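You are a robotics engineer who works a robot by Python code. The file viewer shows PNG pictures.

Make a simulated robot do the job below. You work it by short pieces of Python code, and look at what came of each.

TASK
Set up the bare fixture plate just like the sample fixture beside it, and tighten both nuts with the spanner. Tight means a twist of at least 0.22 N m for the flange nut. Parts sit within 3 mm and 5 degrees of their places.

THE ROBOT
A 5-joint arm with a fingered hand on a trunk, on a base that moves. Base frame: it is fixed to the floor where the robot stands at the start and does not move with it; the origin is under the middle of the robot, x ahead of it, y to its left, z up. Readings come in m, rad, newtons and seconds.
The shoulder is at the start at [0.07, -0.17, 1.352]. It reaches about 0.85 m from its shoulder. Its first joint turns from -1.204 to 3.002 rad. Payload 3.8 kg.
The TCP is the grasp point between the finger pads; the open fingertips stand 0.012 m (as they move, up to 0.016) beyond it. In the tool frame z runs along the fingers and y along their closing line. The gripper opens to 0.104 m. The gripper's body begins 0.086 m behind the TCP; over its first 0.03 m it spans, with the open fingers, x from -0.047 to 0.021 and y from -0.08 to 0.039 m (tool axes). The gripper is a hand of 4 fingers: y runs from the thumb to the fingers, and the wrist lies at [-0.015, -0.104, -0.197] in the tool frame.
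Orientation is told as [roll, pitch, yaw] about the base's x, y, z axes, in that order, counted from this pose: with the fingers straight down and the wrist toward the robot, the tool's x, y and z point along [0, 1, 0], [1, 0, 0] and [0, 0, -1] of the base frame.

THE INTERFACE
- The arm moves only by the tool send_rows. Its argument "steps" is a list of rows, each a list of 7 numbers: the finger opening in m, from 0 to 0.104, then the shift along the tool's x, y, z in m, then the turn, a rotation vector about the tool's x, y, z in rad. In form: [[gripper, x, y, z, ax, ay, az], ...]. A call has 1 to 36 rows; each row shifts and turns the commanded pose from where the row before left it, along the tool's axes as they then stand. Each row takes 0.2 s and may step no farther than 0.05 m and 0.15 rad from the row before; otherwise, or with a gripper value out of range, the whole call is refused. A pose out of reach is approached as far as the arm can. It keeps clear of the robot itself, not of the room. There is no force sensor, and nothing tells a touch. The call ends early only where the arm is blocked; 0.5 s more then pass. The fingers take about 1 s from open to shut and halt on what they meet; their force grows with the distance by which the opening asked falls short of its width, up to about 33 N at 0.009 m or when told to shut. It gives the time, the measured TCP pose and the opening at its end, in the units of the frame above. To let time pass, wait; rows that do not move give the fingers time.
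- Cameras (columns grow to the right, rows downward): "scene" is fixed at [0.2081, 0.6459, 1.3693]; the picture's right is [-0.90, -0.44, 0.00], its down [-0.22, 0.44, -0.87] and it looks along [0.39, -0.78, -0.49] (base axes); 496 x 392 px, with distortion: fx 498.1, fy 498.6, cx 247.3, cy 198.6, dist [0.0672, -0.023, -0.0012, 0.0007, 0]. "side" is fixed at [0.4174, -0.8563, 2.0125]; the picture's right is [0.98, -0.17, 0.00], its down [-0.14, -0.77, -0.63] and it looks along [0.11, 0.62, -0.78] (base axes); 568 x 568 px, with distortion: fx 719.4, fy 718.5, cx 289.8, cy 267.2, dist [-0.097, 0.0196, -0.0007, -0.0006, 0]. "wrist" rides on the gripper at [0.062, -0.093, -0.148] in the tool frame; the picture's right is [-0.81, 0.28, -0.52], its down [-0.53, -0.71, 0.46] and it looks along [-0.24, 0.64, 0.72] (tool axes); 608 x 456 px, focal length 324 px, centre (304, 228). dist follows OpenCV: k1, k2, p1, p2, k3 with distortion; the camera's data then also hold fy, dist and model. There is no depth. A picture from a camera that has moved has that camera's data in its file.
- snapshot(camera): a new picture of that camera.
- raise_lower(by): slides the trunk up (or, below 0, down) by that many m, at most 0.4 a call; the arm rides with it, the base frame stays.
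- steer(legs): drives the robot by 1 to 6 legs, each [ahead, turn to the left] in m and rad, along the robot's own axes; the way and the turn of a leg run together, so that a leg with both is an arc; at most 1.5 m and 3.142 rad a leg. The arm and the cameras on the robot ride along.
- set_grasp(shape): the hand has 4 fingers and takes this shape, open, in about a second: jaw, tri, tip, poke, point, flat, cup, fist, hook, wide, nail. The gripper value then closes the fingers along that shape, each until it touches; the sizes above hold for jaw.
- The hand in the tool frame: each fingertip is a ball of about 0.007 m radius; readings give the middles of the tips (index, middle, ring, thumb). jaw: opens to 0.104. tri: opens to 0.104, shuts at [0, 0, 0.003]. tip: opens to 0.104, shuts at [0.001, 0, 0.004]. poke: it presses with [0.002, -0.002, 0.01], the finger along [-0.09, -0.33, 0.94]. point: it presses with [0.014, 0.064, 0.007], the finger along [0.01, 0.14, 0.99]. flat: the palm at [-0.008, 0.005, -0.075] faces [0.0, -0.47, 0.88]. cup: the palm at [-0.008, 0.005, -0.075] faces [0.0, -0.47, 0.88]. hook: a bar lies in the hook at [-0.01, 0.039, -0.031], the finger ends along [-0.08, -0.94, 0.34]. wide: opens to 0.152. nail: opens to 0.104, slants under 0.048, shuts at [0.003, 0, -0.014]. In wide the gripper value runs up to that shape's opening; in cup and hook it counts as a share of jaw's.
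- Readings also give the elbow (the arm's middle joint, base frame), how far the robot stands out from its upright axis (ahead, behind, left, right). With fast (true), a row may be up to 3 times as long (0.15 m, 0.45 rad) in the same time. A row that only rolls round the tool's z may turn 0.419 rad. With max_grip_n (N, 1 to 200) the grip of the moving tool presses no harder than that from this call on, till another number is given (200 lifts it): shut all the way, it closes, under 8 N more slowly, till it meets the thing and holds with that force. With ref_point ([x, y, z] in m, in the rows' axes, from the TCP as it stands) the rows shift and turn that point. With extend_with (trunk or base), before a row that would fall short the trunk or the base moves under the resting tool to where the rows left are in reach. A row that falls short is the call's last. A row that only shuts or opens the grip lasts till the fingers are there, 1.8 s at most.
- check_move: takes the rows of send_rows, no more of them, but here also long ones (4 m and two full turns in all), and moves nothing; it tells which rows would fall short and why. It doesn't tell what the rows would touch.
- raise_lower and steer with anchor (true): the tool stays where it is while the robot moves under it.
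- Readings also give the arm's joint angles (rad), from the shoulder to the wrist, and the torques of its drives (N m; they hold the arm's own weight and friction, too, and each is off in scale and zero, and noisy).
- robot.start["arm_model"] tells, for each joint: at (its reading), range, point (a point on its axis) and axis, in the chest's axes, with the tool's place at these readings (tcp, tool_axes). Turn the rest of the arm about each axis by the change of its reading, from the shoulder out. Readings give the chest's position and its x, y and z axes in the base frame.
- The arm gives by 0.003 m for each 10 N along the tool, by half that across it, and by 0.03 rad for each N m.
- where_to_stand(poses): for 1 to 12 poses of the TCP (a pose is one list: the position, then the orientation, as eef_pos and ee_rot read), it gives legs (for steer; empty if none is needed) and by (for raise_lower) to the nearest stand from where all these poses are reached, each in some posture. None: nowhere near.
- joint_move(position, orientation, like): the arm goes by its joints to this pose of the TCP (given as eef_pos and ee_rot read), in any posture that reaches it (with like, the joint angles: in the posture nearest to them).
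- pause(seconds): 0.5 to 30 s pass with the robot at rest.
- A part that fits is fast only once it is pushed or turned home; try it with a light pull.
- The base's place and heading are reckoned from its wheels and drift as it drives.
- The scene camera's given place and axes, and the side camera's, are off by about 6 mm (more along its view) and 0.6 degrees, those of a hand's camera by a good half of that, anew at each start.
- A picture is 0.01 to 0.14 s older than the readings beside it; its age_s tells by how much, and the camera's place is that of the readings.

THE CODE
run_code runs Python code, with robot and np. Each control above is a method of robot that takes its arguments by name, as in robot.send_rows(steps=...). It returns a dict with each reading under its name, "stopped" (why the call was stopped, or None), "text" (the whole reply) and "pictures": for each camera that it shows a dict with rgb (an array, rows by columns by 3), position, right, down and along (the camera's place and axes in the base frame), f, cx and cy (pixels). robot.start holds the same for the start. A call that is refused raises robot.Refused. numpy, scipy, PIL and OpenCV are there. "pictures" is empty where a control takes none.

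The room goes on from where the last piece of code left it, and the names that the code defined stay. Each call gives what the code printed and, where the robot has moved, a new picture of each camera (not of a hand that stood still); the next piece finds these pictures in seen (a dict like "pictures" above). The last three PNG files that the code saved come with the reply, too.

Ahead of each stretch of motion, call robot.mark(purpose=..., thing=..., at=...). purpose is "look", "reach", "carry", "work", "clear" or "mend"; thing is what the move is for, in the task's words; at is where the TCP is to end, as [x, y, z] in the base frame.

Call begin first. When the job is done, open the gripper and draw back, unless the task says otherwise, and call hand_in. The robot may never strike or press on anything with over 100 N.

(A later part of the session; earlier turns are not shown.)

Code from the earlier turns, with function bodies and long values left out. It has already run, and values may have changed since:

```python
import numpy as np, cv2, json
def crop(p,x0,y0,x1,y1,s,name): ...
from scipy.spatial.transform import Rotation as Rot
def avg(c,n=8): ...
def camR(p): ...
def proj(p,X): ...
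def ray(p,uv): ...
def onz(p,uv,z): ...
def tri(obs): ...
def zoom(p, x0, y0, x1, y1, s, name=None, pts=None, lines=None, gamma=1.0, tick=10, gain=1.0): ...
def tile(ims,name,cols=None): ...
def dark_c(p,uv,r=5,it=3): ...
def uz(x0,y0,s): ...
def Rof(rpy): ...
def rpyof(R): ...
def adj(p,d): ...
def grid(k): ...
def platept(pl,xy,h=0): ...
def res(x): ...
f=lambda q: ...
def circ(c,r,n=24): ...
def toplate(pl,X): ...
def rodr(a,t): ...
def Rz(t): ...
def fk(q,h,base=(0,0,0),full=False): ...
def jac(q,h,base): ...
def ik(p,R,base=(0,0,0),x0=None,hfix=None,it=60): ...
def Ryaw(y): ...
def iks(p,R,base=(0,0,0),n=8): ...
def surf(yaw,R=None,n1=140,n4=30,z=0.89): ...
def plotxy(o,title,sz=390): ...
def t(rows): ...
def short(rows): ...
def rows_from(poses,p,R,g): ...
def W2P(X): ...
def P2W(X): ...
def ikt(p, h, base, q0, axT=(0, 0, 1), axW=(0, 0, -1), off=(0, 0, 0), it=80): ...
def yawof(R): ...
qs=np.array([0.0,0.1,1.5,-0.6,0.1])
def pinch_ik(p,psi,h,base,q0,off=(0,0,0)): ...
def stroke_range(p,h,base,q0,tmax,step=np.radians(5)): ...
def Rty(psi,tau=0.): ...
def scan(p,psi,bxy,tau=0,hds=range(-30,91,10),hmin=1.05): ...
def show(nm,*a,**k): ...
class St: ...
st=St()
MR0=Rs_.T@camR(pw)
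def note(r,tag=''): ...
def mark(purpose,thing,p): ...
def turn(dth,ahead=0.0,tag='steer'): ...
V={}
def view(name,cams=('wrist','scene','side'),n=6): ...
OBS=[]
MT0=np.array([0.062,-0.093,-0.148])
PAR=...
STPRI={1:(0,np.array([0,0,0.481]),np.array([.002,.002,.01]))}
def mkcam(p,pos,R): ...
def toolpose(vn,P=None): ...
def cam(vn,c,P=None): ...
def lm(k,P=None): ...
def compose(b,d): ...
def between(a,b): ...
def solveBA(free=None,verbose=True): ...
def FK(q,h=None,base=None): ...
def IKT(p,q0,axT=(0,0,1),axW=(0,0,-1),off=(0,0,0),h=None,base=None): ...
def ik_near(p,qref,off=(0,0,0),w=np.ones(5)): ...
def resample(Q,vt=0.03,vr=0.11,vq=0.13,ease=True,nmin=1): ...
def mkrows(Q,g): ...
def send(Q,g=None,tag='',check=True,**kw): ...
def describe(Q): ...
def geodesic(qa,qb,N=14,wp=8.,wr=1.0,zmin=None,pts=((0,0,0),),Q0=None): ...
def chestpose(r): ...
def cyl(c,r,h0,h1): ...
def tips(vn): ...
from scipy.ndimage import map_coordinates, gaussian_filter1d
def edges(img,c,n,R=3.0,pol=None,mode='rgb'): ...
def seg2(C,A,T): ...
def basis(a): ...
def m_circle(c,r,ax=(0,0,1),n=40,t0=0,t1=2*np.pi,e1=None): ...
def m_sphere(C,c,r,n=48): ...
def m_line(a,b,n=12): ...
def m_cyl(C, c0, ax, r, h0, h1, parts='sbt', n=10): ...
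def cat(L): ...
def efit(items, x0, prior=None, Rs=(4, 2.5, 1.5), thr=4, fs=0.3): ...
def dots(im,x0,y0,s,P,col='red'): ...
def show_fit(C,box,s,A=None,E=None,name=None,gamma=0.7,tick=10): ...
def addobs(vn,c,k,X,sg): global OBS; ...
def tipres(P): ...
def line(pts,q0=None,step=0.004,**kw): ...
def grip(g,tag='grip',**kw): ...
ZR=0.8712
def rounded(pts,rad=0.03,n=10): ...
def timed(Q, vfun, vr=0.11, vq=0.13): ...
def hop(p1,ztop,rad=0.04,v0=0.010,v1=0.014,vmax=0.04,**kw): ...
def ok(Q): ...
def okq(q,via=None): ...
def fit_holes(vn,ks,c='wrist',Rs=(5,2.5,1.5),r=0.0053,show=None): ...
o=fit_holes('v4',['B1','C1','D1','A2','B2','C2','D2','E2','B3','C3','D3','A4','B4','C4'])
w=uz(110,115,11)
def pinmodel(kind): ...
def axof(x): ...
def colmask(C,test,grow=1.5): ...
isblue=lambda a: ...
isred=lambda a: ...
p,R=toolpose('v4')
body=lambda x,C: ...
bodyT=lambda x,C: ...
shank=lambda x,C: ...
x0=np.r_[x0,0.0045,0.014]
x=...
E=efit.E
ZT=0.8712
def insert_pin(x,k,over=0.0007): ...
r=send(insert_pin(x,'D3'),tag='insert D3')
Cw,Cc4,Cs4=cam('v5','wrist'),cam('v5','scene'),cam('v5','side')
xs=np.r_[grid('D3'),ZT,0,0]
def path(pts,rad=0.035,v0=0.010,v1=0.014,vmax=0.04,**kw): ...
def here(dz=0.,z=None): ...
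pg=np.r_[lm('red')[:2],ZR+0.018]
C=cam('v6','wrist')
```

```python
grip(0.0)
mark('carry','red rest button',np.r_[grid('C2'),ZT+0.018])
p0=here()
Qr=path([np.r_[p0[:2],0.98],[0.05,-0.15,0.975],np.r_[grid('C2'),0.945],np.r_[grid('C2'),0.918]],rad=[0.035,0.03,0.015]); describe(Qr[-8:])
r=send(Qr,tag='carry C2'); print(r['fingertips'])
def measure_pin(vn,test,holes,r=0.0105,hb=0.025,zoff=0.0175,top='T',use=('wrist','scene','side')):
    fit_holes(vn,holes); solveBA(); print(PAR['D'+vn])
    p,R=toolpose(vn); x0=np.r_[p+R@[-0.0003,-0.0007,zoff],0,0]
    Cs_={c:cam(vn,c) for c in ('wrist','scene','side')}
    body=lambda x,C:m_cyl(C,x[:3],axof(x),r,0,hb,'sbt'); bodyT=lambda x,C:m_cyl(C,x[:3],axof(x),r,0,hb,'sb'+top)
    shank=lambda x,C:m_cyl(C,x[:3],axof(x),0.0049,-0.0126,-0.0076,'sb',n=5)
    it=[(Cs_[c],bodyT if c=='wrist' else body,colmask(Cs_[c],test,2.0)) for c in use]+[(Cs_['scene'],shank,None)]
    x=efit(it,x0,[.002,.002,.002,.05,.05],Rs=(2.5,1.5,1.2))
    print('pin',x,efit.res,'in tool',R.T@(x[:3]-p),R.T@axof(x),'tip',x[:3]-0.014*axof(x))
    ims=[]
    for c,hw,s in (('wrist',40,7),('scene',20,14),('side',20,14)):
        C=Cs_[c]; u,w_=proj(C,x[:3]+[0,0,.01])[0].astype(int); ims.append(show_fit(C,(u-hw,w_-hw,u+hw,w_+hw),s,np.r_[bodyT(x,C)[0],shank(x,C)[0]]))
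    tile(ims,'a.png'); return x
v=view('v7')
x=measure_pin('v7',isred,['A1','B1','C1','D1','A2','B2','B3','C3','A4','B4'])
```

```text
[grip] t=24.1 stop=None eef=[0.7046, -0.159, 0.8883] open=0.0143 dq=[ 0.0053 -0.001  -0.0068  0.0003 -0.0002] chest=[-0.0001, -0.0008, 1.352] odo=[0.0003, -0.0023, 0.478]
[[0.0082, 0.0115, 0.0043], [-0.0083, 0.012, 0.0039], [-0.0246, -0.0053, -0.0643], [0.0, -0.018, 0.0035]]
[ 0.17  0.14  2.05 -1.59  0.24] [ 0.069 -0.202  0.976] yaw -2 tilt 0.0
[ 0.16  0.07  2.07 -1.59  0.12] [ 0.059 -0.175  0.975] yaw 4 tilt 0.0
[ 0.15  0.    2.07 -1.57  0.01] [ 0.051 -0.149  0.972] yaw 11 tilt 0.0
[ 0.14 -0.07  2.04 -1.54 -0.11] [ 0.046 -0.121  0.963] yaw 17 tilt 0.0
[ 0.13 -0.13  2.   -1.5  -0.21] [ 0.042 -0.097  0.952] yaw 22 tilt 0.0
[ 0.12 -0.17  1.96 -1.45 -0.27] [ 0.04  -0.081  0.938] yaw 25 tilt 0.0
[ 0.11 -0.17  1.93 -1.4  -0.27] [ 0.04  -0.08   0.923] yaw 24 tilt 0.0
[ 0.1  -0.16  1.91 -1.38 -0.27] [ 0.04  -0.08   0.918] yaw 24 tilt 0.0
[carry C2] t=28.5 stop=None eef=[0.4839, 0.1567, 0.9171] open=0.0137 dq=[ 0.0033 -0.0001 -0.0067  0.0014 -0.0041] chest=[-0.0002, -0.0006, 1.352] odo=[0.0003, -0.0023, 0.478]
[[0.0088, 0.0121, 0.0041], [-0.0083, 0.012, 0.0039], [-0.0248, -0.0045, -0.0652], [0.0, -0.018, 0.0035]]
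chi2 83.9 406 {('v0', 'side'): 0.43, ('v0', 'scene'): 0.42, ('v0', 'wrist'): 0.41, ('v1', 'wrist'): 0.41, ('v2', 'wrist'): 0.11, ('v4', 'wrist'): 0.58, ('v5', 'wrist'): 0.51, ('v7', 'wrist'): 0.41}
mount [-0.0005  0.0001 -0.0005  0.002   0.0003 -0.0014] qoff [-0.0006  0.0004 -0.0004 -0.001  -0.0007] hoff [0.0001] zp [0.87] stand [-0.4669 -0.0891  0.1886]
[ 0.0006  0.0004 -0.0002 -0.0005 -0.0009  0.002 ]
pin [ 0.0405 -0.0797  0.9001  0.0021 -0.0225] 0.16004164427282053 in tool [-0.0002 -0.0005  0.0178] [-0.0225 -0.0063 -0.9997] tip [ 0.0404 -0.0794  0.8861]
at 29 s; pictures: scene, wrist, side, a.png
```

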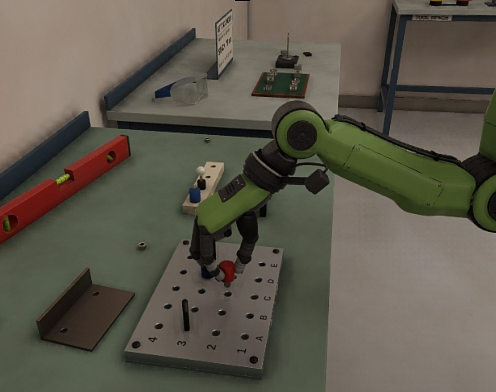

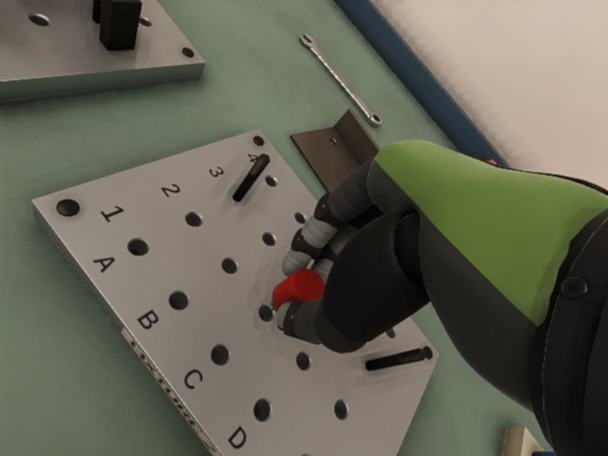

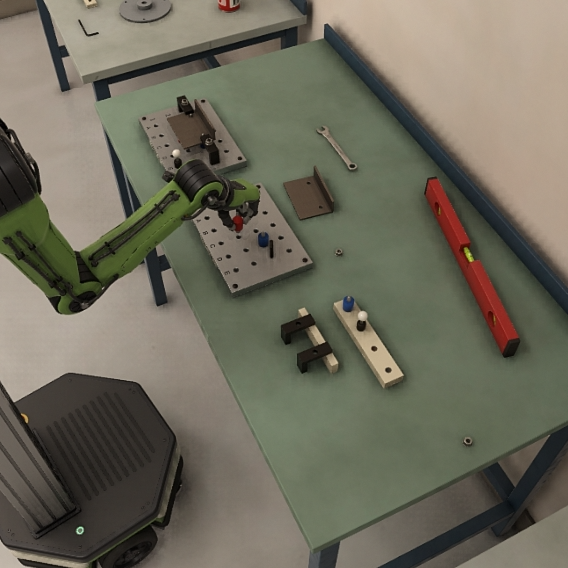

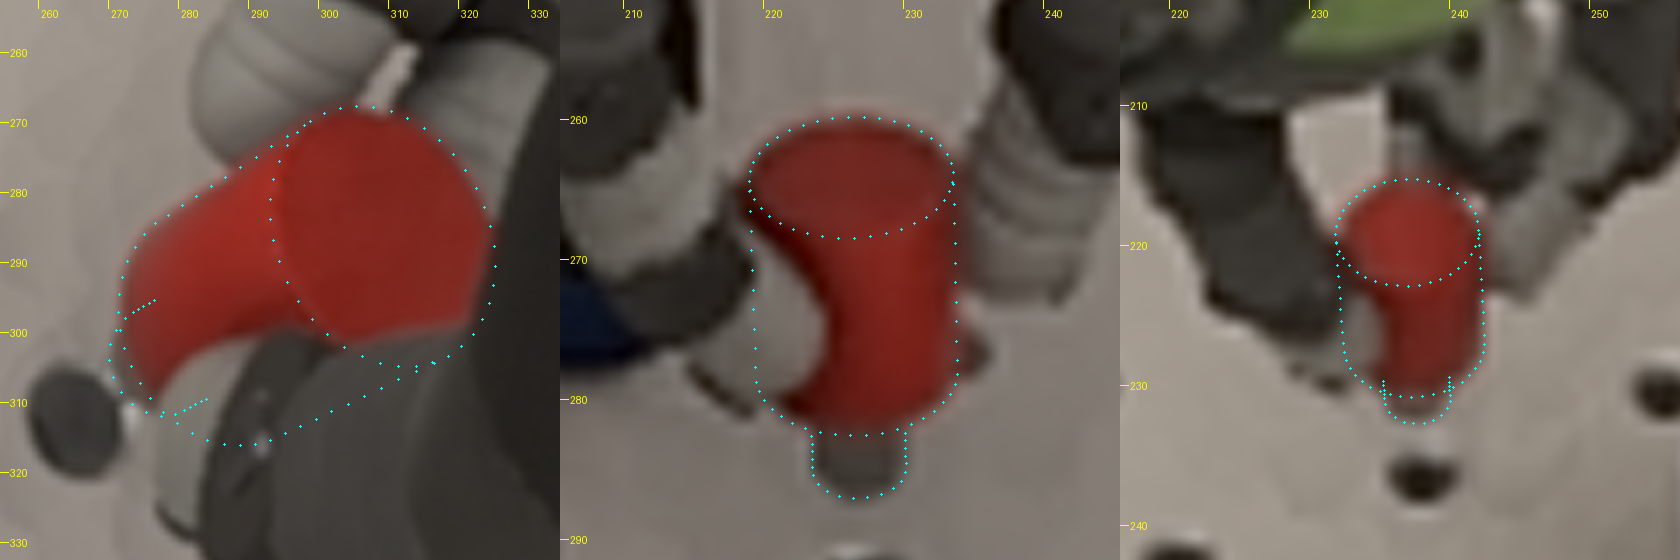

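```python
Qr=insert_pin(x,'C2'); describe(Qr[[0,2,-1]])
r=send(Qr,tag='insert C2'); print(r['fingertips'],r['joint torques'])
def check_seat(vn,k,r=0.0105,hb=0.025):
    xs=np.r_[grid(k),ZT,0,0]; ims=[]
    for c,hw,s in (('wrist',40,7),('scene',20,14),('side',20,14)):
        C=cam(vn,c); u,w_=proj(C,xs[:3]+[0,0,.01])[0].astype(int); ims.append(show_fit(C,(u-hw,w_-hw,u+hw,w_+hw),s,m_cyl(C,xs[:3],(0,0,1),r,0,hb,'sbT')[0]))
    tile(ims,'a.png')
v=view('v8'); check_seat('v8','C2')
```

```text
[ 0.1  -0.16  1.91 -1.38 -0.28] [ 0.04  -0.08   0.916] yaw 25 tilt 0.2
[ 0.09 -0.16  1.88 -1.35 -0.31] [ 0.04  -0.08   0.905] yaw 26 tilt 1.3
[ 0.08 -0.16  1.83 -1.29 -0.3 ] [ 0.04  -0.08   0.888] yaw 26 tilt 1.3
[insert C2] t=30.3 stop=None eef=[0.4845, 0.156, 0.8886] open=0.0138 dq=[ 0.0024 -0.0011 -0.0035  0.0013  0.002 ] chest=[-0.0002, -0.0006, 1.352] odo=[0.0003, -0.0023, 0.478]
[[0.0088, 0.0121, 0.0041], [-0.0083, 0.012, 0.0039], [-0.0248, -0.0045, -0.0652], [0.0, -0.018, 0.0035]] [7.73, -2.54, 0.05, 5.24, 0.1, 0.6, 0.06]
at 30 s; pictures: scene, wrist, side, a.png
```

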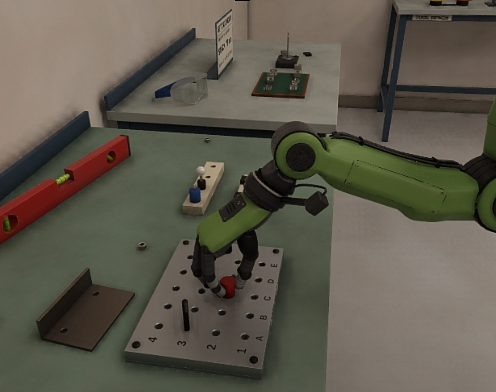

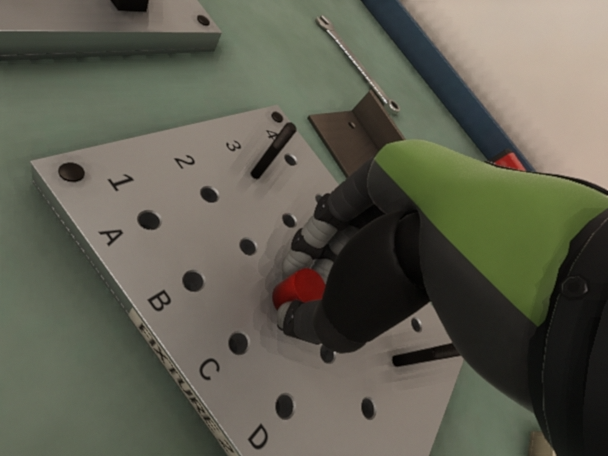

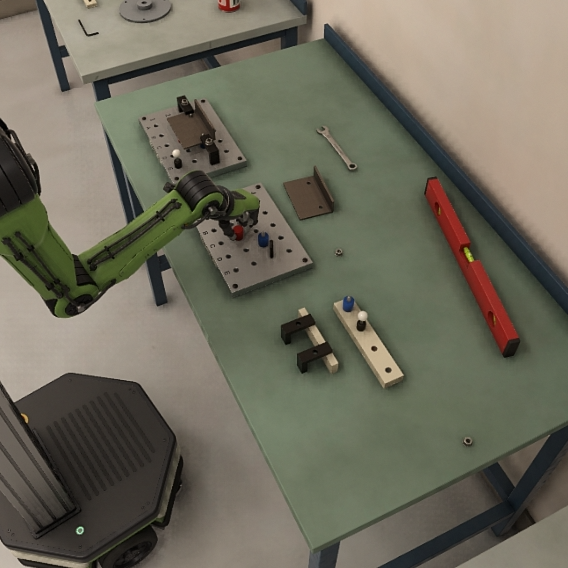

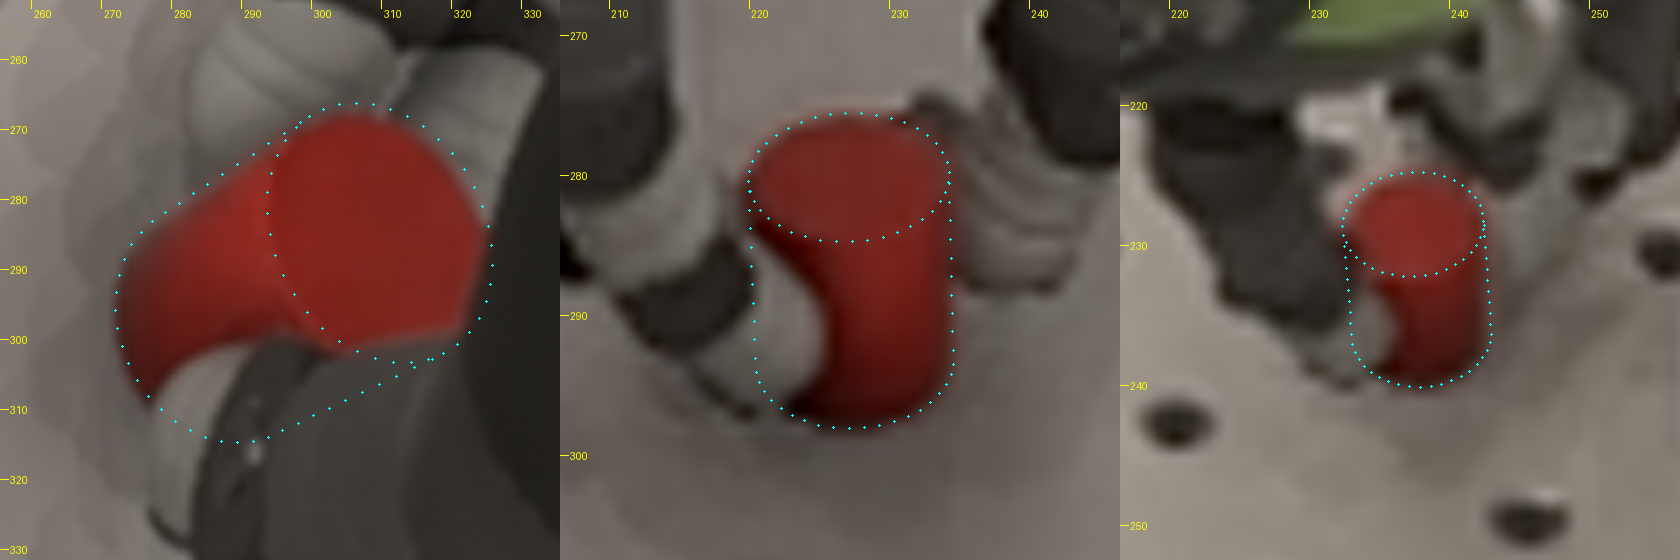

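```python
def line(pts,q0=None,step=0.004,blend=0.03,**kw):
    q=st.q.copy() if q0 is None else np.array(q0); Q=[q]
    p,R=FK(q,kw.get('h'),kw.get('base')); p=p+R@np.array(kw.get('off',(0,0,0)),float)
    a0=R@np.array(kw.get('axT',(0,0,1)),float); a1=np.array(kw.pop('axW',(0,0,-1)),float)
    tot=np.linalg.norm(np.diff(np.vstack([p]+list(pts)),axis=0),axis=1).sum(); run=0
    for p1 in pts:
        p1=np.array(p1,float); d=np.linalg.norm(p1-p); n=max(2,int(d/step))
        for s in (np.arange(n)+1)/n:
            b=min(1,(run+d*s)/min(blend,tot)); a=a0+(a1-a0)*b; q=IKT(p+(p1-p)*s,q,axW=a/np.linalg.norm(a),**kw); Q.append(q)
        p=p1; run+=d
    return np.array(Q)
fit_holes('v8',['A1','B1','C1','D1','A2','B2','B3','A4']); solveBA()
mark('clear','red rest button',here(z=0.93))
grip(0.040,'open')
pg=np.r_[lm('ball')[:2],ZR+0.016]
mark('reach','tooling ball',pg)
Qr=path([here(z=0.925),[0.055,-0.135,0.955],np.r_[pg[:2],0.965],pg],rad=[0.015,0.03,0.025],v0=0.014,v1=0.01)
send(Qr,tag='to ball')
v=view('v9',('wrist','scene'))
C=cam('v9','wrist')
show_fit(C,(220,230,360,370),6,np.r_[m_cyl(C,np.r_[lm('ball')[:2],ZR],(0,0,1),0.0085,0,0.02,'sbT')[0],m_sphere(C,lm('ball'),0.0095)[0]],name='a.png')
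```

```text
chi2 92.8 424 {('v0', 'side'): 0.43, ('v0', 'scene'): 0.41, ('v0', 'wrist'): 0.41, ('v1', 'wrist'): 0.41, ('v2', 'wrist'): 0.11, ('v4', 'wrist'): 0.58, ('v5', 'wrist'): 0.52, ('v7', 'wrist'): 0.41, ('v8', 'wrist'): 0.44}
mount [-0.0004  0.0001 -0.0004  0.0016 -0.0001 -0.001 ] qoff [-0.0003  0.0002 -0.0004 -0.0007 -0.0007] hoff [0.0001] zp [0.87] stand [-0.467  -0.0887  0.1881]
[open] t=31.7 stop=None eef=[0.4844, 0.1559, 0.8888] open=0.0394 dq=[ 0.0024 -0.0011 -0.0015  0.0013  0.002 ] chest=[-0.0002, -0.0006, 1.352] odo=[0.0003, -0.0023, 0.478]
[[0.0089, 0.027, 0.004], [-0.0085, 0.0272, 0.0039], [-0.025, -0.0061, -0.0563], [-0.0005, -0.0285, 0.0031]]
[to ball] t=35.6 stop=None eef=[0.6878, -0.1096, 0.8878] open=0.0397 dq=[-0.0003 -0.0008  0.0009 -0.0014  0.004 ] chest=[0.0, -0.0007, 1.352] odo=[0.0003, -0.0023, 0.478]
at 36 s; pictures: scene, wrist, side, a.png
```

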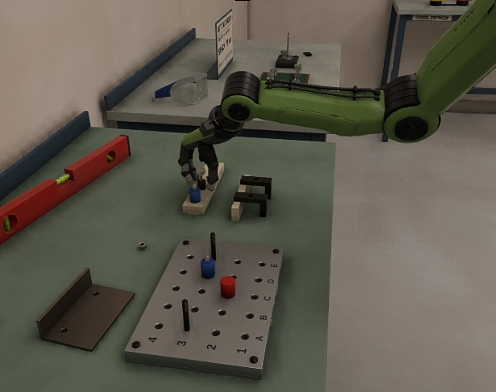

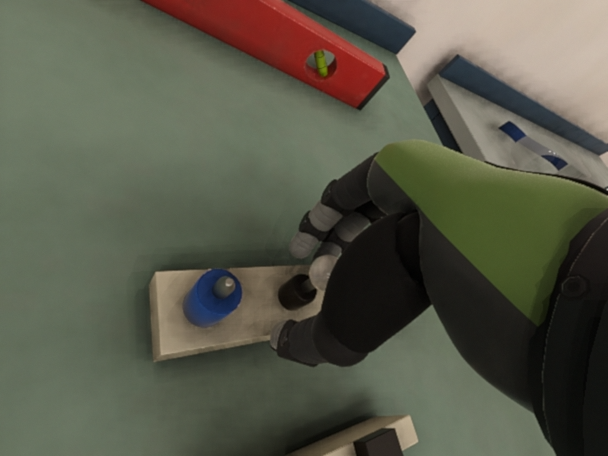

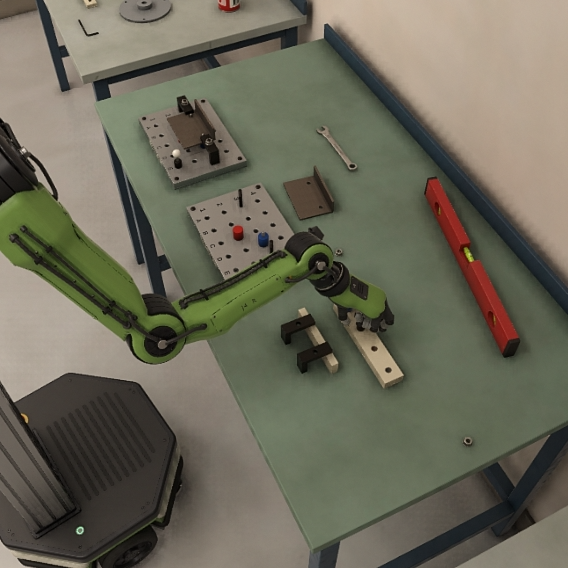

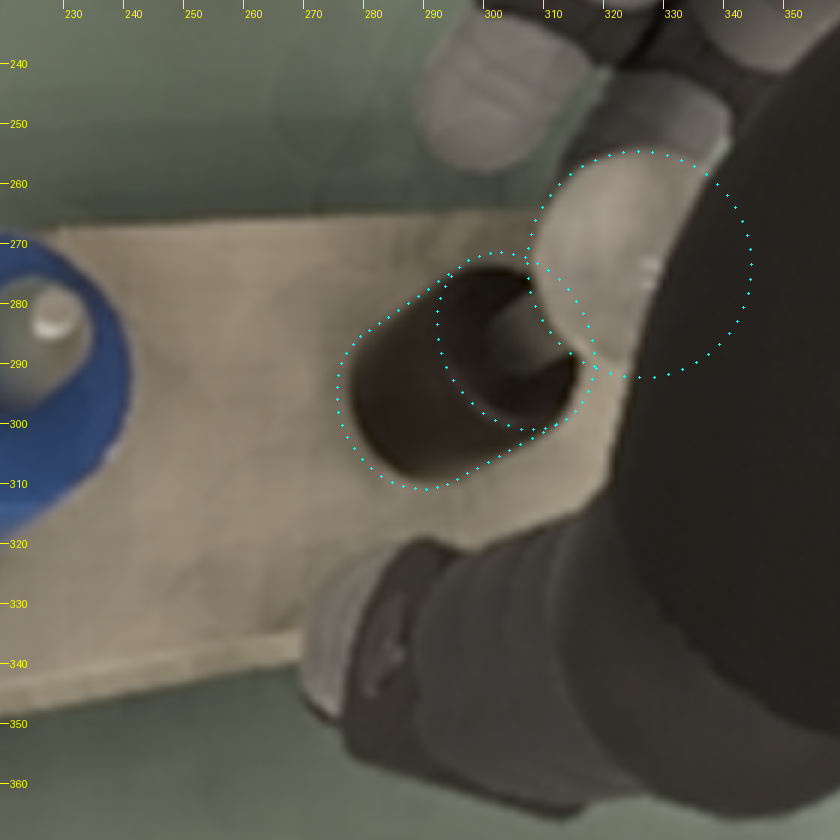

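```python
grip(0.0)
mark('carry','tooling ball',np.r_[grid('E1'),ZT+0.016])
r=send(hop(np.r_[grid('E1'),0.917],0.96,rad=0.03),tag='carry E1'); print(r['fingertips'])
v=view('v10'); vn='v10'
print(fit_holes(vn,['A1','B1','C1','D1','A2','B2','D2','E2','B3','E1'])); solveBA(); print(PAR['D'+vn])
p,R=toolpose(vn); x0=np.r_[p+R@[-0.0003,-0.0007,0.016],0,0]
Cs_={c:cam(vn,c) for c in ('wrist','scene','side')}
bbody=lambda x,C:m_cyl(C,x[:3],axof(x),0.008,0,0.018,'sbt'); bball=lambda x,C:m_sphere(C,x[:3]+0.0397*axof(x),0.0094); shank=lambda x,C:m_cyl(C,x[:3],axof(x),0.0049,-0.0126,-0.0056,'sb',n=5)
isdark=lambda a:a.mean(2)<32; iswhite=lambda a:a.mean(2)>125
x=efit([(Cs_['wrist'],bbody,colmask(Cs_['wrist'],isdark,2)),(Cs_['wrist'],bball,lambda c:c[:,0]<324),(Cs_['scene'],bbody,None),(Cs_['scene'],bball,None),(Cs_['scene'],shank,None),(Cs_['side'],bbody,None)],x0,[.002,.002,.002,.05,.05],Rs=(2.5,1.5,1.2))
print('pin',x,efit.res,'in tool',R.T@(x[:3]-p),R.T@axof(x),'tip',x[:3]-0.014*axof(x))
ims=[]
for c,hw,s in (('wrist',40,7),('scene',25,11),('side',20,14)):
    C=Cs_[c]; u,w_=proj(C,x[:3]+[0,0,.018])[0].astype(int); ims.append(show_fit(C,(u-hw,w_-hw,u+hw,w_+hw),s,np.r_[bbody(x,C)[0],shank(x,C)[0],bball(x,C)[0]]))
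tile(ims,'a.png')
```

```text
[grip] t=37.5 stop=None eef=[0.6901, -0.1094, 0.8873] open=0.0082 dq=[-0.0003 -0.0008  0.0029 -0.0014  0.005 ] chest=[-0.0001, -0.0008, 1.352] odo=[0.0003, -0.0023, 0.478]
[[0.0089, 0.0093, 0.004], [-0.0095, 0.0106, 0.0047], [-0.0245, -0.0074, -0.06], [0.0011, -0.0146, 0.0032]]
[carry E1] t=41.1 stop=None eef=[0.4705, 0.0681, 0.9172] open=0.0079 dq=[ 0.0044  0.0003 -0.0037  0.0003  0.0052] chest=[-0.0002, -0.0006, 1.352] odo=[0.0003, -0.0023, 0.478]
[[0.0085, 0.0086, 0.0043], [-0.0069, 0.0114, 0.0053], [-0.0251, -0.004, -0.0663], [0.0001, -0.0143, 0.003]]
{'A1': (array([-2.84, -1.16]), np.float64(5.22), np.float64(0.22), np.True_), 'B1': (array([-2.63, -0.62]), np.float64(5.38), np.float64(0.31), np.False_), 'C1': (array([-2.32, -0.42]), np.float64(5.3), np.float64(0.23), np.True_), 'D1': (array([-2.11, -0.21]), np.float64(5.3), np.float64(0.26), np.True_), 'A2': (array([-3.18, -0.85]), np.float64(5.04), np.float64(0.26), np.True_), 'B2': (array([-2.93, -0.49]), np.float64(5.24), np.float64(0.36), np.False_), 'D2': (array([-2.19,  0.16]), np.float64(5.27), np.float64(0.3), np.False_), 'E2': (array([-0.63, -1.16]), np.float64(5.65), np.float64(0.32), np.False_), 'B3': (array([-3.2 , -0.47]), np.float64(5.04), np.float64(0.29), np.True_), 'E1': (array([-1.72, -0.19]), np.float64(5.26), np.float64(0.22), np.True_)}
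chi2 109.2 442 {('v0', 'side'): 0.43, ('v0', 'scene'): 0.41, ('v0', 'wrist'): 0.42, ('v1', 'wrist'): 0.41, ('v2', 'wrist'): 0.12, ('v4', 'wrist'): 0.58, ('v5', 'wrist'): 0.52, ('v7', 'wrist'): 0.44, ('v8', 'wrist'): 0.43, ('v10', 'wrist'): 0.4}
mount [-0.0005  0.0001 -0.0002  0.001   0.0002 -0.0008] qoff [-0.0011 -0.     -0.0004 -0.0003 -0.0004] hoff [0.0001] zp [0.8696] stand [-0.4666 -0.0887  0.1879]
[ 0.0011  0.0001  0.0006  0.0025 -0.0012 -0.0037]
pin [ 0.0011 -0.1602  0.8998  0.0261 -0.0286] 0.2424932901789808 in tool [-0.0004 -0.0003  0.0177] [-0.0299  0.022  -0.9993] tip [ 0.0007 -0.1598  0.8858]
at 41 s; pictures: scene, wrist, side, a.png
```

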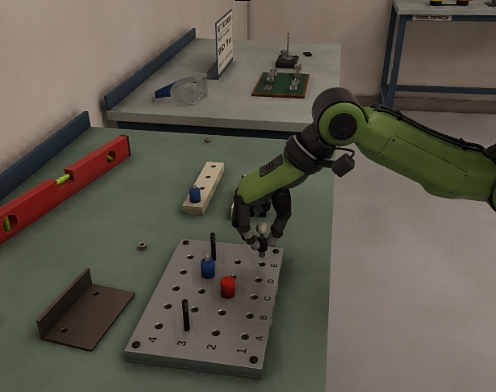

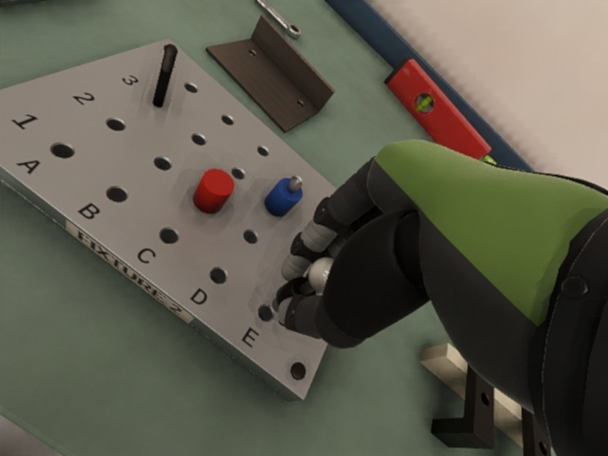

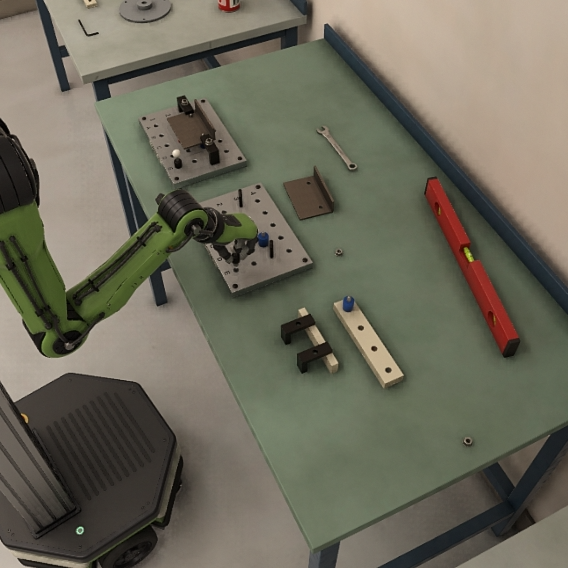

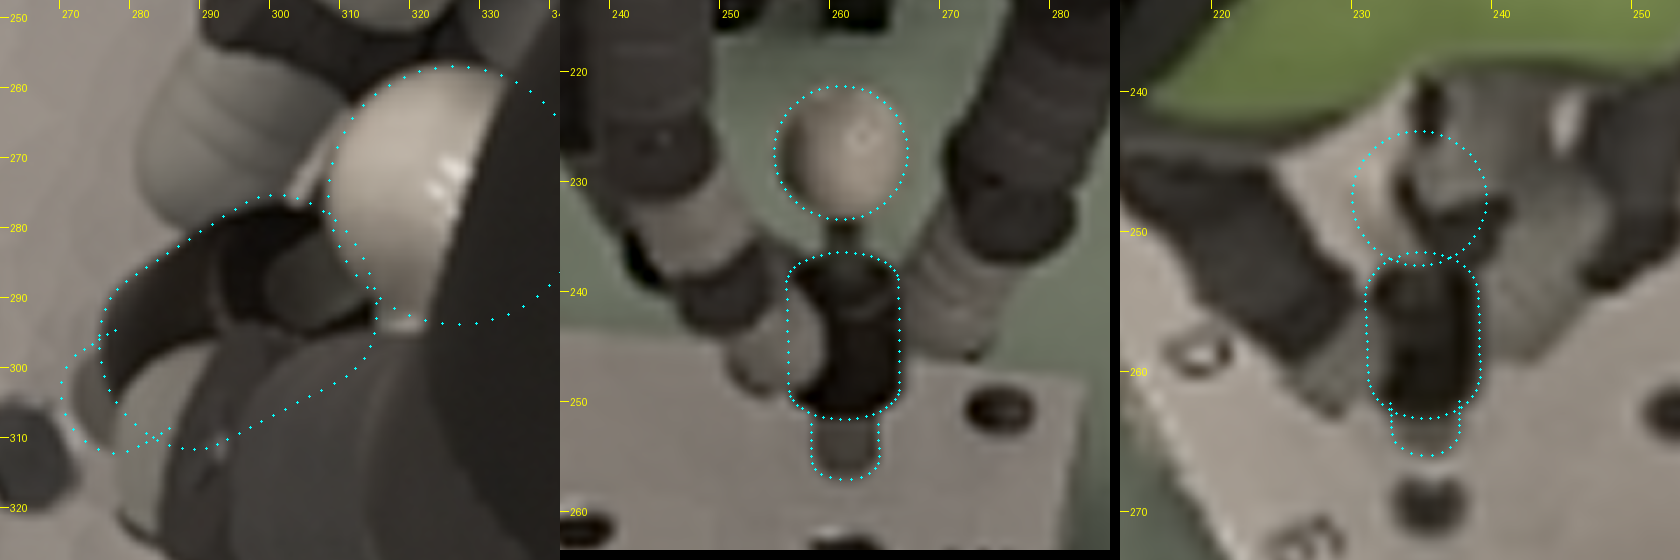

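```python
for vn in ['v1','v2','v4','v5','v7','v8','v10']:
    v_=V[vn]; b=PAR['S%d'%v_['stand']]; p0,R0_=FK(v_['q'],v_['h'],b); p1,R1=FK(v_['qr'],v_['h'],b)
    pw=v_['wrist']; Rc=camR(pw)@MR0.T; pc=np.array(pw['position'])-Rc@MT0; pn,Rn=fk(v_['q'],v_['h'],(0,0,0.481)); Rb=Rz(b[2]-0.481)
    print(vn,'D',(PAR['D'+vn]*1000).round(1),'| joints',(np.r_[p1-p0,Rot.from_matrix(R1@R0_.T).as_rotvec()]*1000).round(1),'| cam',(np.r_[Rb@(pc-pn),Rb@Rot.from_matrix(Rc@Rn.T).as_rotvec()]*1000).round(1),'| eef',(Rb@(np.array(v_['r']['eef_pos'])-pn)*1000).round(1))
Qr=insert_pin(x,'E1')
r=send(Qr,tag='insert E1'); print(r['fingertips'],r['joint torques'])
v=view('v11'); check_seat('v11','E1',0.008,0.018)
```

```text
v1 D [-0.   0.2 -0.1 -0.1  0.6 -0.7] | joints [ 0.6 -0.4  0.5 -1.1 -1.1 -1. ] | cam [ 0.6  0.2 -0.3  0.5  0.3 -0.3] | eef [ 2.5 -0.4  0.5]
v2 D [-0.1  0.1 -0.1  0.1  0.2 -0.5] | joints [ 0.4 -0.2 -0.1  1.6  3.  -2. ] | cam [ 1.5  0.3 -2.4 -0.1  1.8 -0.4] | eef [-0.7  1.2 -1.5]
v4 D [-0.6 -0.8 -0.6 -1.1 -0.2  2.7] | joints [-0.4 -0.2 -0.4 -1.8 -0.7  2.5] | cam [ 0.6 -0.1 -2.1 -2.5 -0.6  2.4] | eef [ 1.1 -1.4 -1.4]
v5 D [-0.8 -0.3  0.4  0.2  2.3  0.8] | joints [-0.2 -0.6 -0.2 -2.3  3.8  0.7] | cam [-1.1  0.  -1.9 -0.2  4.4 -1.2] | eef [-0.   0.5  0.1]
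v7 D [ 0.2  0.2 -0.4 -1.2 -0.2  3.5] | joints [ 0.9  0.4 -0.9 -2.6  0.8  4.1] | cam [ 0.9  1.6 -2.1 -2.3  1.6  6. ] | eef [ 0.9  0.9 -1.5]
v8 D [ 0.2  0.5  0.   0.6 -1.3 -2.3] | joints [ 0.7  1.  -0.   2.2  0.5 -1.2] | cam [ 1.3  1.8 -2.7  2.1  0.4 -2.1] | eef [ 1.8  0.  -0.4]
v10 D [ 1.1  0.1  0.6  2.5 -1.2 -3.7] | joints [ 1.6  0.4  0.3  3.  -0.4 -4.2] | cam [ 2.7  0.5 -0.1  2.9 -1.1 -4.5] | eef [ 2.8  0.5 -0.1]
[insert E1] t=43.3 stop=None eef=[0.4677, 0.0679, 0.889] open=0.0077 dq=[ 0.0039 -0.0027 -0.0002 -0.0041  0.0015] chest=[0.0002, -0.0006, 1.352] odo=[0.0003, -0.0023, 0.478]
[[0.0093, 0.009, 0.0039], [-0.0069, 0.0114, 0.0053], [-0.0251, -0.004, -0.0663], [-0.0008, -0.0133, 0.0026]] [4.16, -0.4, 0.07, 5.46, 0.07, 0.3, 0.14]
at 43 s; pictures: scene, wrist, side, a.png
```

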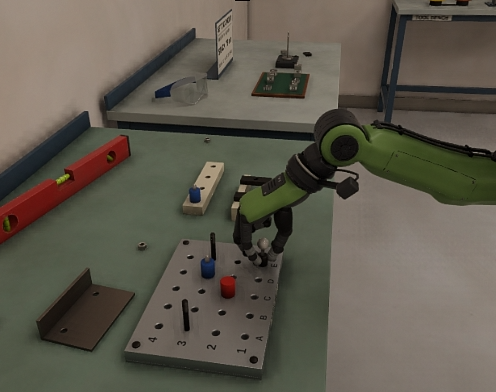

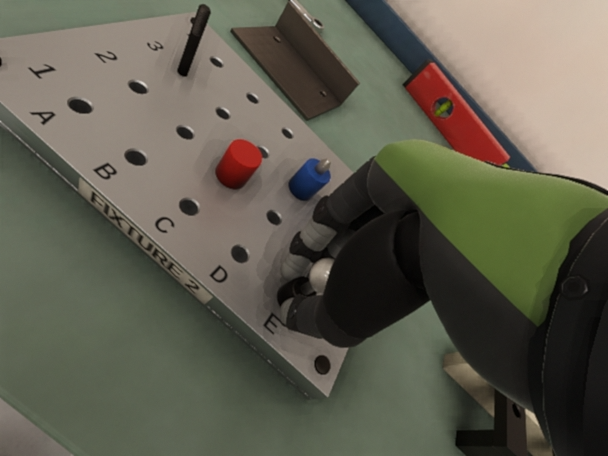

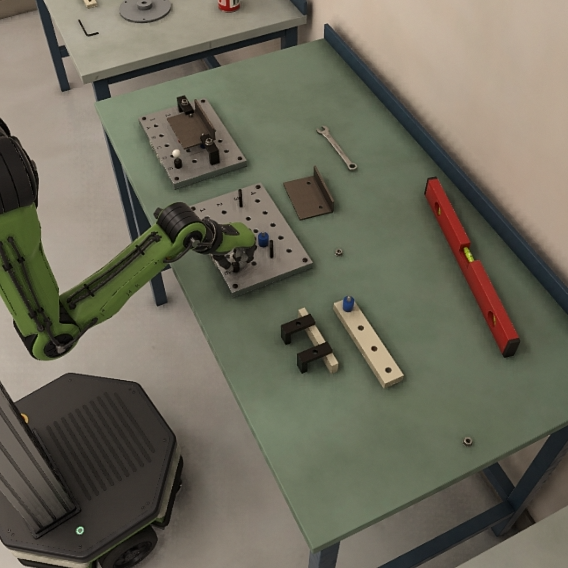

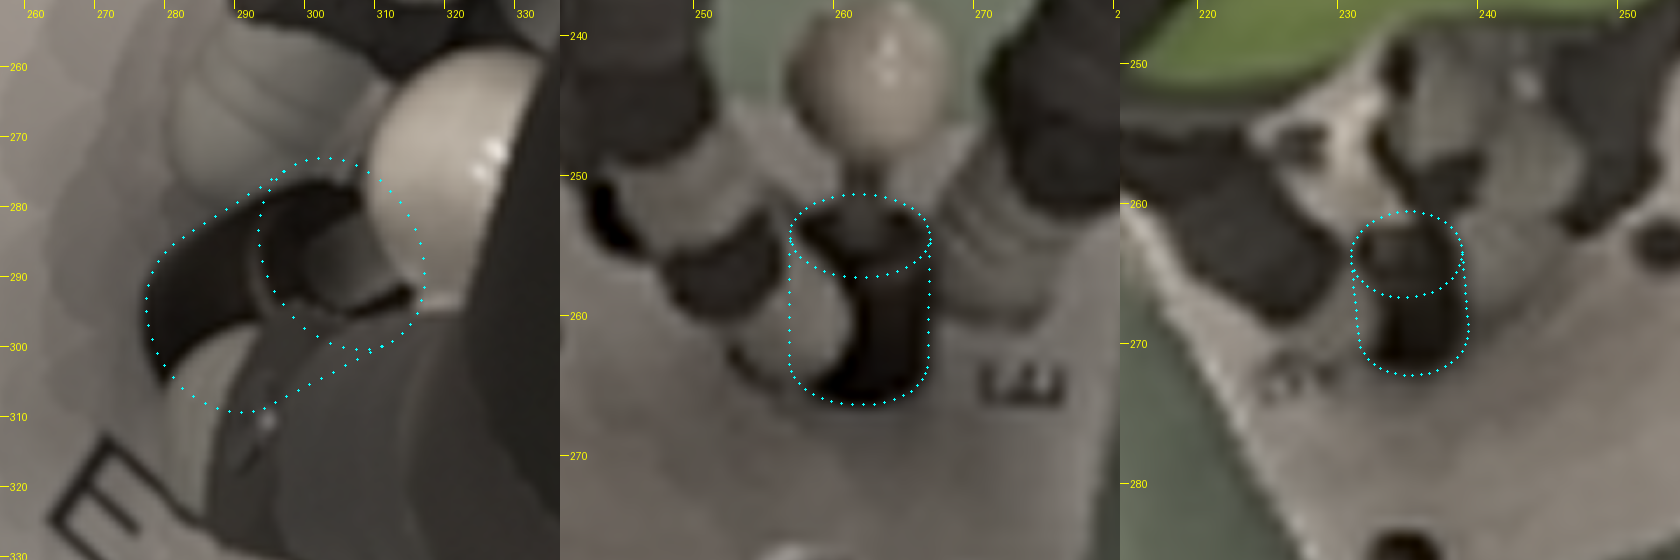

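```python
def toolpose(vn,P=None):
    P=P or PAR; v=V[vn]; p,R=fk(v['qr']+P['qoff'],v['h']+P['hoff'][0],P['S%d'%v['stand']])
    d=P.get('D'+vn)
    if d is not None: p=p+d[:3]; R=Rot.from_rotvec(d[3:]).as_matrix()@R
    return p,R
fit_holes('v11',['A1','B1','C1','D1','A2','B2','D2','B3','A4','B4','C4']); solveBA()
for k in PAR:
    if k[0]=='D': print(k,(PAR[k]*1000).round(1))
b=st.base[:2]
for hd in [36,39,42,45,48,51]:
    bb=(*b,np.radians(hd)); s=f'{hd}: '
    for nm,p,psi in [('brpick',[0.2695,-0.028,0.876],-7.4),('brplace',[0.1005,-0.08,0.922],0),('clE',[0.08,-0.175,0.908],0),('clA',[0.08,0.015,0.908],0)]:
        x_,e=ik(np.array(p),Rty(np.radians(psi)),bb,np.r_[0.1,0.5,1.6,-1.3,0.9,1.35]); s+=f"{nm} h={x_[5]:.3f} q6={x_[3]:.2f}{'!' if e>1e-5 else ''}  "
    q,e=ikt(np.r_[grid('B3'),0.89],1.3523,bb,qs); s+='B3 yaw %.0f'%np.degrees(yawof(fk(q,1.35,bb)[1])); print(s)
mark('clear','tooling ball',here(z=0.95))
grip(0.040,'open')
pg=np.r_[lm('b1')[:2],ZR+0.018]
mark('reach','blue locating pin',pg)
send(hop(pg,0.962,rad=0.025,v0=0.014,v1=0.01),tag='to b1')
v=view('v12',('wrist','scene'))
C=cam('v12','wrist')
show_fit(C,(220,230,360,370),6,bodyT(np.r_[lm('b1')[:2],ZR,0,0],C)[0],name='a.png')
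```

```text
chi2 89.7 464 {('v0', 'side'): 0.43, ('v0', 'scene'): 0.42, ('v0', 'wrist'): 0.43, ('v1', 'wrist'): 0.41, ('v2', 'wrist'): 0.07, ('v4', 'wrist'): 0.57, ('v5', 'wrist'): 0.49, ('v7', 'wrist'): 0.35, ('v8', 'wrist'): 0.43, ('v10', 'wrist'): 0.33, ('v11', 'wrist'): 0.7}
mount [-0.0005  0.0002 -0.0003  0.0016  0.0005 -0.0001] qoff [-0.0002  0.0001  0.0008 -0.0004 -0.0001] hoff [0.0001] zp [0.8702] stand [-0.4677 -0.0893  0.1887]
Dv0 [ 0.  -0.1  0.2 -0.6 -0.2  0.3]
Dv1 [ 0.   0.1 -0.2 -0.   0.9 -0.6]
Dv2 [-0.2  0.2 -0.   0.1  0.2 -0.1]
Dv4 [ 0.3 -0.3 -0.4 -0.4 -0.1  0.4]
Dv5 [-0.1  0.5  0.5  1.4  0.9  0. ]
Dv7 [-0.1  0.1  0.2  0.  -0.4  0.2]
Dv8 [ 0.  -0.3 -0.2 -0.6 -0.7 -0.8]
Dv10 [ 0.  -0.1  0.   0.1  0.2  0.3]
Dv11 [-0.  -0.3 -0.2  0.3  0.2  0.3]
36: brpick h=1.110 q6=-1.78!  brplace h=1.365 q6=-1.42  clE h=1.487 q6=-0.88!  clA h=1.183 q6=-2.01!  B3 yaw 11
39: brpick h=1.221 q6=-1.49  brplace h=1.398 q6=-1.31  clE h=1.487 q6=-0.86!  clA h=1.190 q6=-2.01!  B3 yaw 9
42: brpick h=1.310 q6=-1.25  brplace h=1.423 q6=-1.22  clE h=1.487 q6=-0.85!  clA h=1.197 q6=-2.01!  B3 yaw 6
45: brpick h=1.365 q6=-1.08  brplace h=1.443 q6=-1.16  clE h=1.487 q6=-0.84!  clA h=1.205 q6=-2.01!  B3 yaw 3
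48: brpick h=1.406 q6=-0.94  brplace h=1.459 q6=-1.10  clE h=1.482 q6=-0.83  clA h=1.273 q6=-1.78  B3 yaw -1
51: brpick h=1.439 q6=-0.82  brplace h=1.471 q6=-1.05  clE h=1.469 q6=-0.84  clA h=1.321 q6=-1.62  B3 yaw -6
[open] t=44.7 stop=None eef=[0.4678, 0.0674, 0.8886] open=0.0384 dq=[ 0.0029 -0.0027  0.0018 -0.0051  0.0015] chest=[-0.0002, -0.0007, 1.352] odo=[0.0003, -0.0023, 0.478]
[[0.009, 0.0264, 0.0041], [-0.0089, 0.028, 0.0039], [-0.0254, -0.0071, -0.0562], [0.0002, -0.0282, 0.0023]]
[to b1] t=48.0 stop=None eef=[0.6741, -0.0607, 0.8904] open=0.0387 dq=[ 0.0019 -0.0011  0.0024 -0.0063  0.0014] chest=[0.0001, -0.0005, 1.352] odo=[0.0003, -0.0023, 0.478]
at 48 s; pictures: scene, wrist, side, a.png
```

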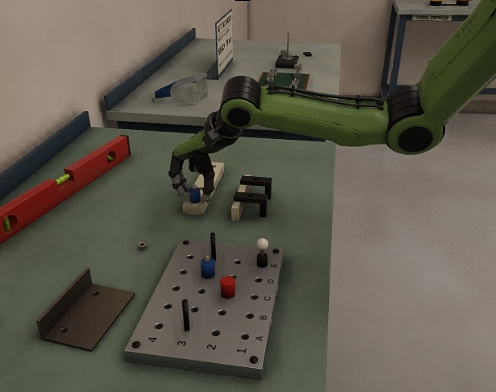

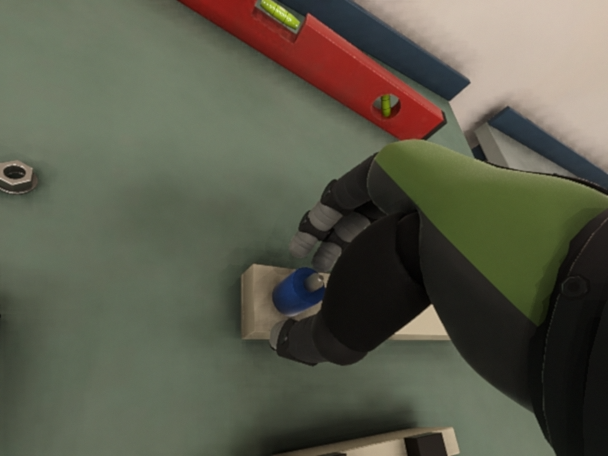

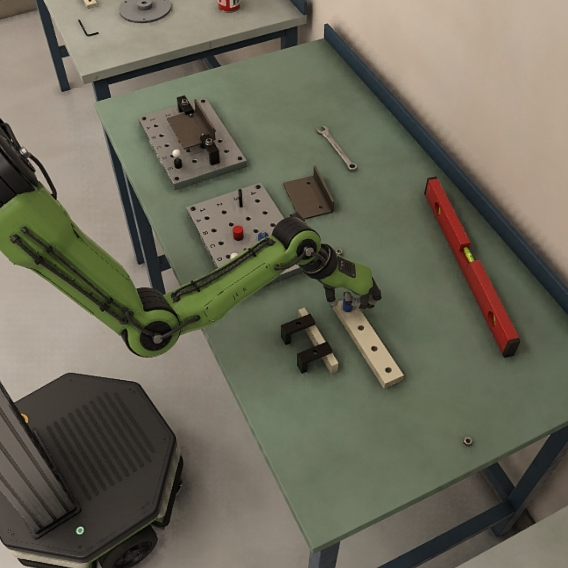

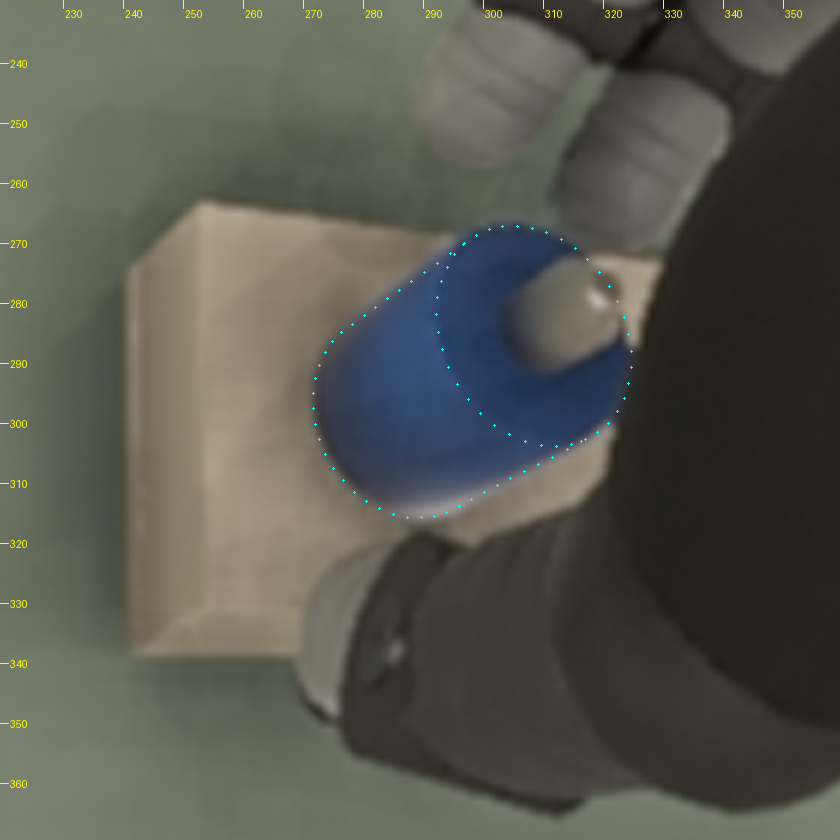

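```python
def steer(dth,ahead=0.0,tag='steer'):
    def odo(r): return np.array([r['chest position'][0],r['chest position'][1],np.arctan2(r['chest axes'][0][1]-r['chest axes'][1][0],r['chest axes'][0][0]+r['chest axes'][1][1])])
    o0=odo(st.r); s0=st.stand
    r=robot.steer(legs=[[float(ahead),float(dth)]] if not hasattr(dth,'__len__') else [list(map(float,l)) for l in dth]); d=between(o0,odo(r)); print('odometry step',d)
    st.stand+=1; st.base=compose(PAR['S%d'%s0],d); PAR['S%d'%st.stand]=st.base.copy(); L=np.linalg.norm(d[:2])
    STPRI[st.stand]=(s0,d,np.array([.002+.02*L,.002+.02*L,.004+.025*abs(d[2])+.02*L]))
    return note(r,tag)
def asif(p,hd):
    # where p lies now if it is to lie at p after turning to heading hd
    c=np.r_[st.base[:2],0]; return c+Rz(st.base[2]-hd)@(np.array(p,float)-c)
grip(0.0)
mark('carry','blue locating pin',np.r_[grid('B3'),ZT+0.018])
hd=np.radians(44); p1=asif(np.r_[grid('B3'),0.972],hd); print(p1)
send(path([here(z=0.972),p1],rad=0.04,v1=0.025),tag='lift b1')
steer((hd-st.base[2])/1.015)
v=view('v13')
```

```text
[grip] t=49.3 stop=None eef=[0.6743, -0.061, 0.8905] open=0.015 dq=[ 0.0019 -0.0011  0.0024 -0.0063  0.0034] chest=[0.0001, -0.0007, 1.352] odo=[0.0003, -0.0023, 0.478]
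[[0.0082, 0.0129, 0.004], [-0.0077, 0.0135, 0.0035], [-0.0254, -0.0071, -0.0562], [0.0003, -0.0169, 0.0027]]
[ 0.0177 -0.3478  0.972 ]
[lift b1] t=52.3 stop=None eef=[0.5417, -0.1065, 0.9711] open=0.0116 dq=[ 0.0112 -0.0044 -0.009  -0.0032 -0.0098] chest=[-0.0001, -0.0008, 1.352] odo=[0.0003, -0.0023, 0.478]
odometry step [-0.     -0.0004  0.5904]
[steer] t=54.5 stop=None eef=[0.5109, 0.2117, 0.9713] open=0.0116 dq=[ 0.0082 -0.0034 -0.007  -0.0032 -0.0078] chest=[0.0001, -0.0012, 1.352] odo=[0.002, -0.0002, 1.072]
at 54 s; pictures: scene, wrist, side
```

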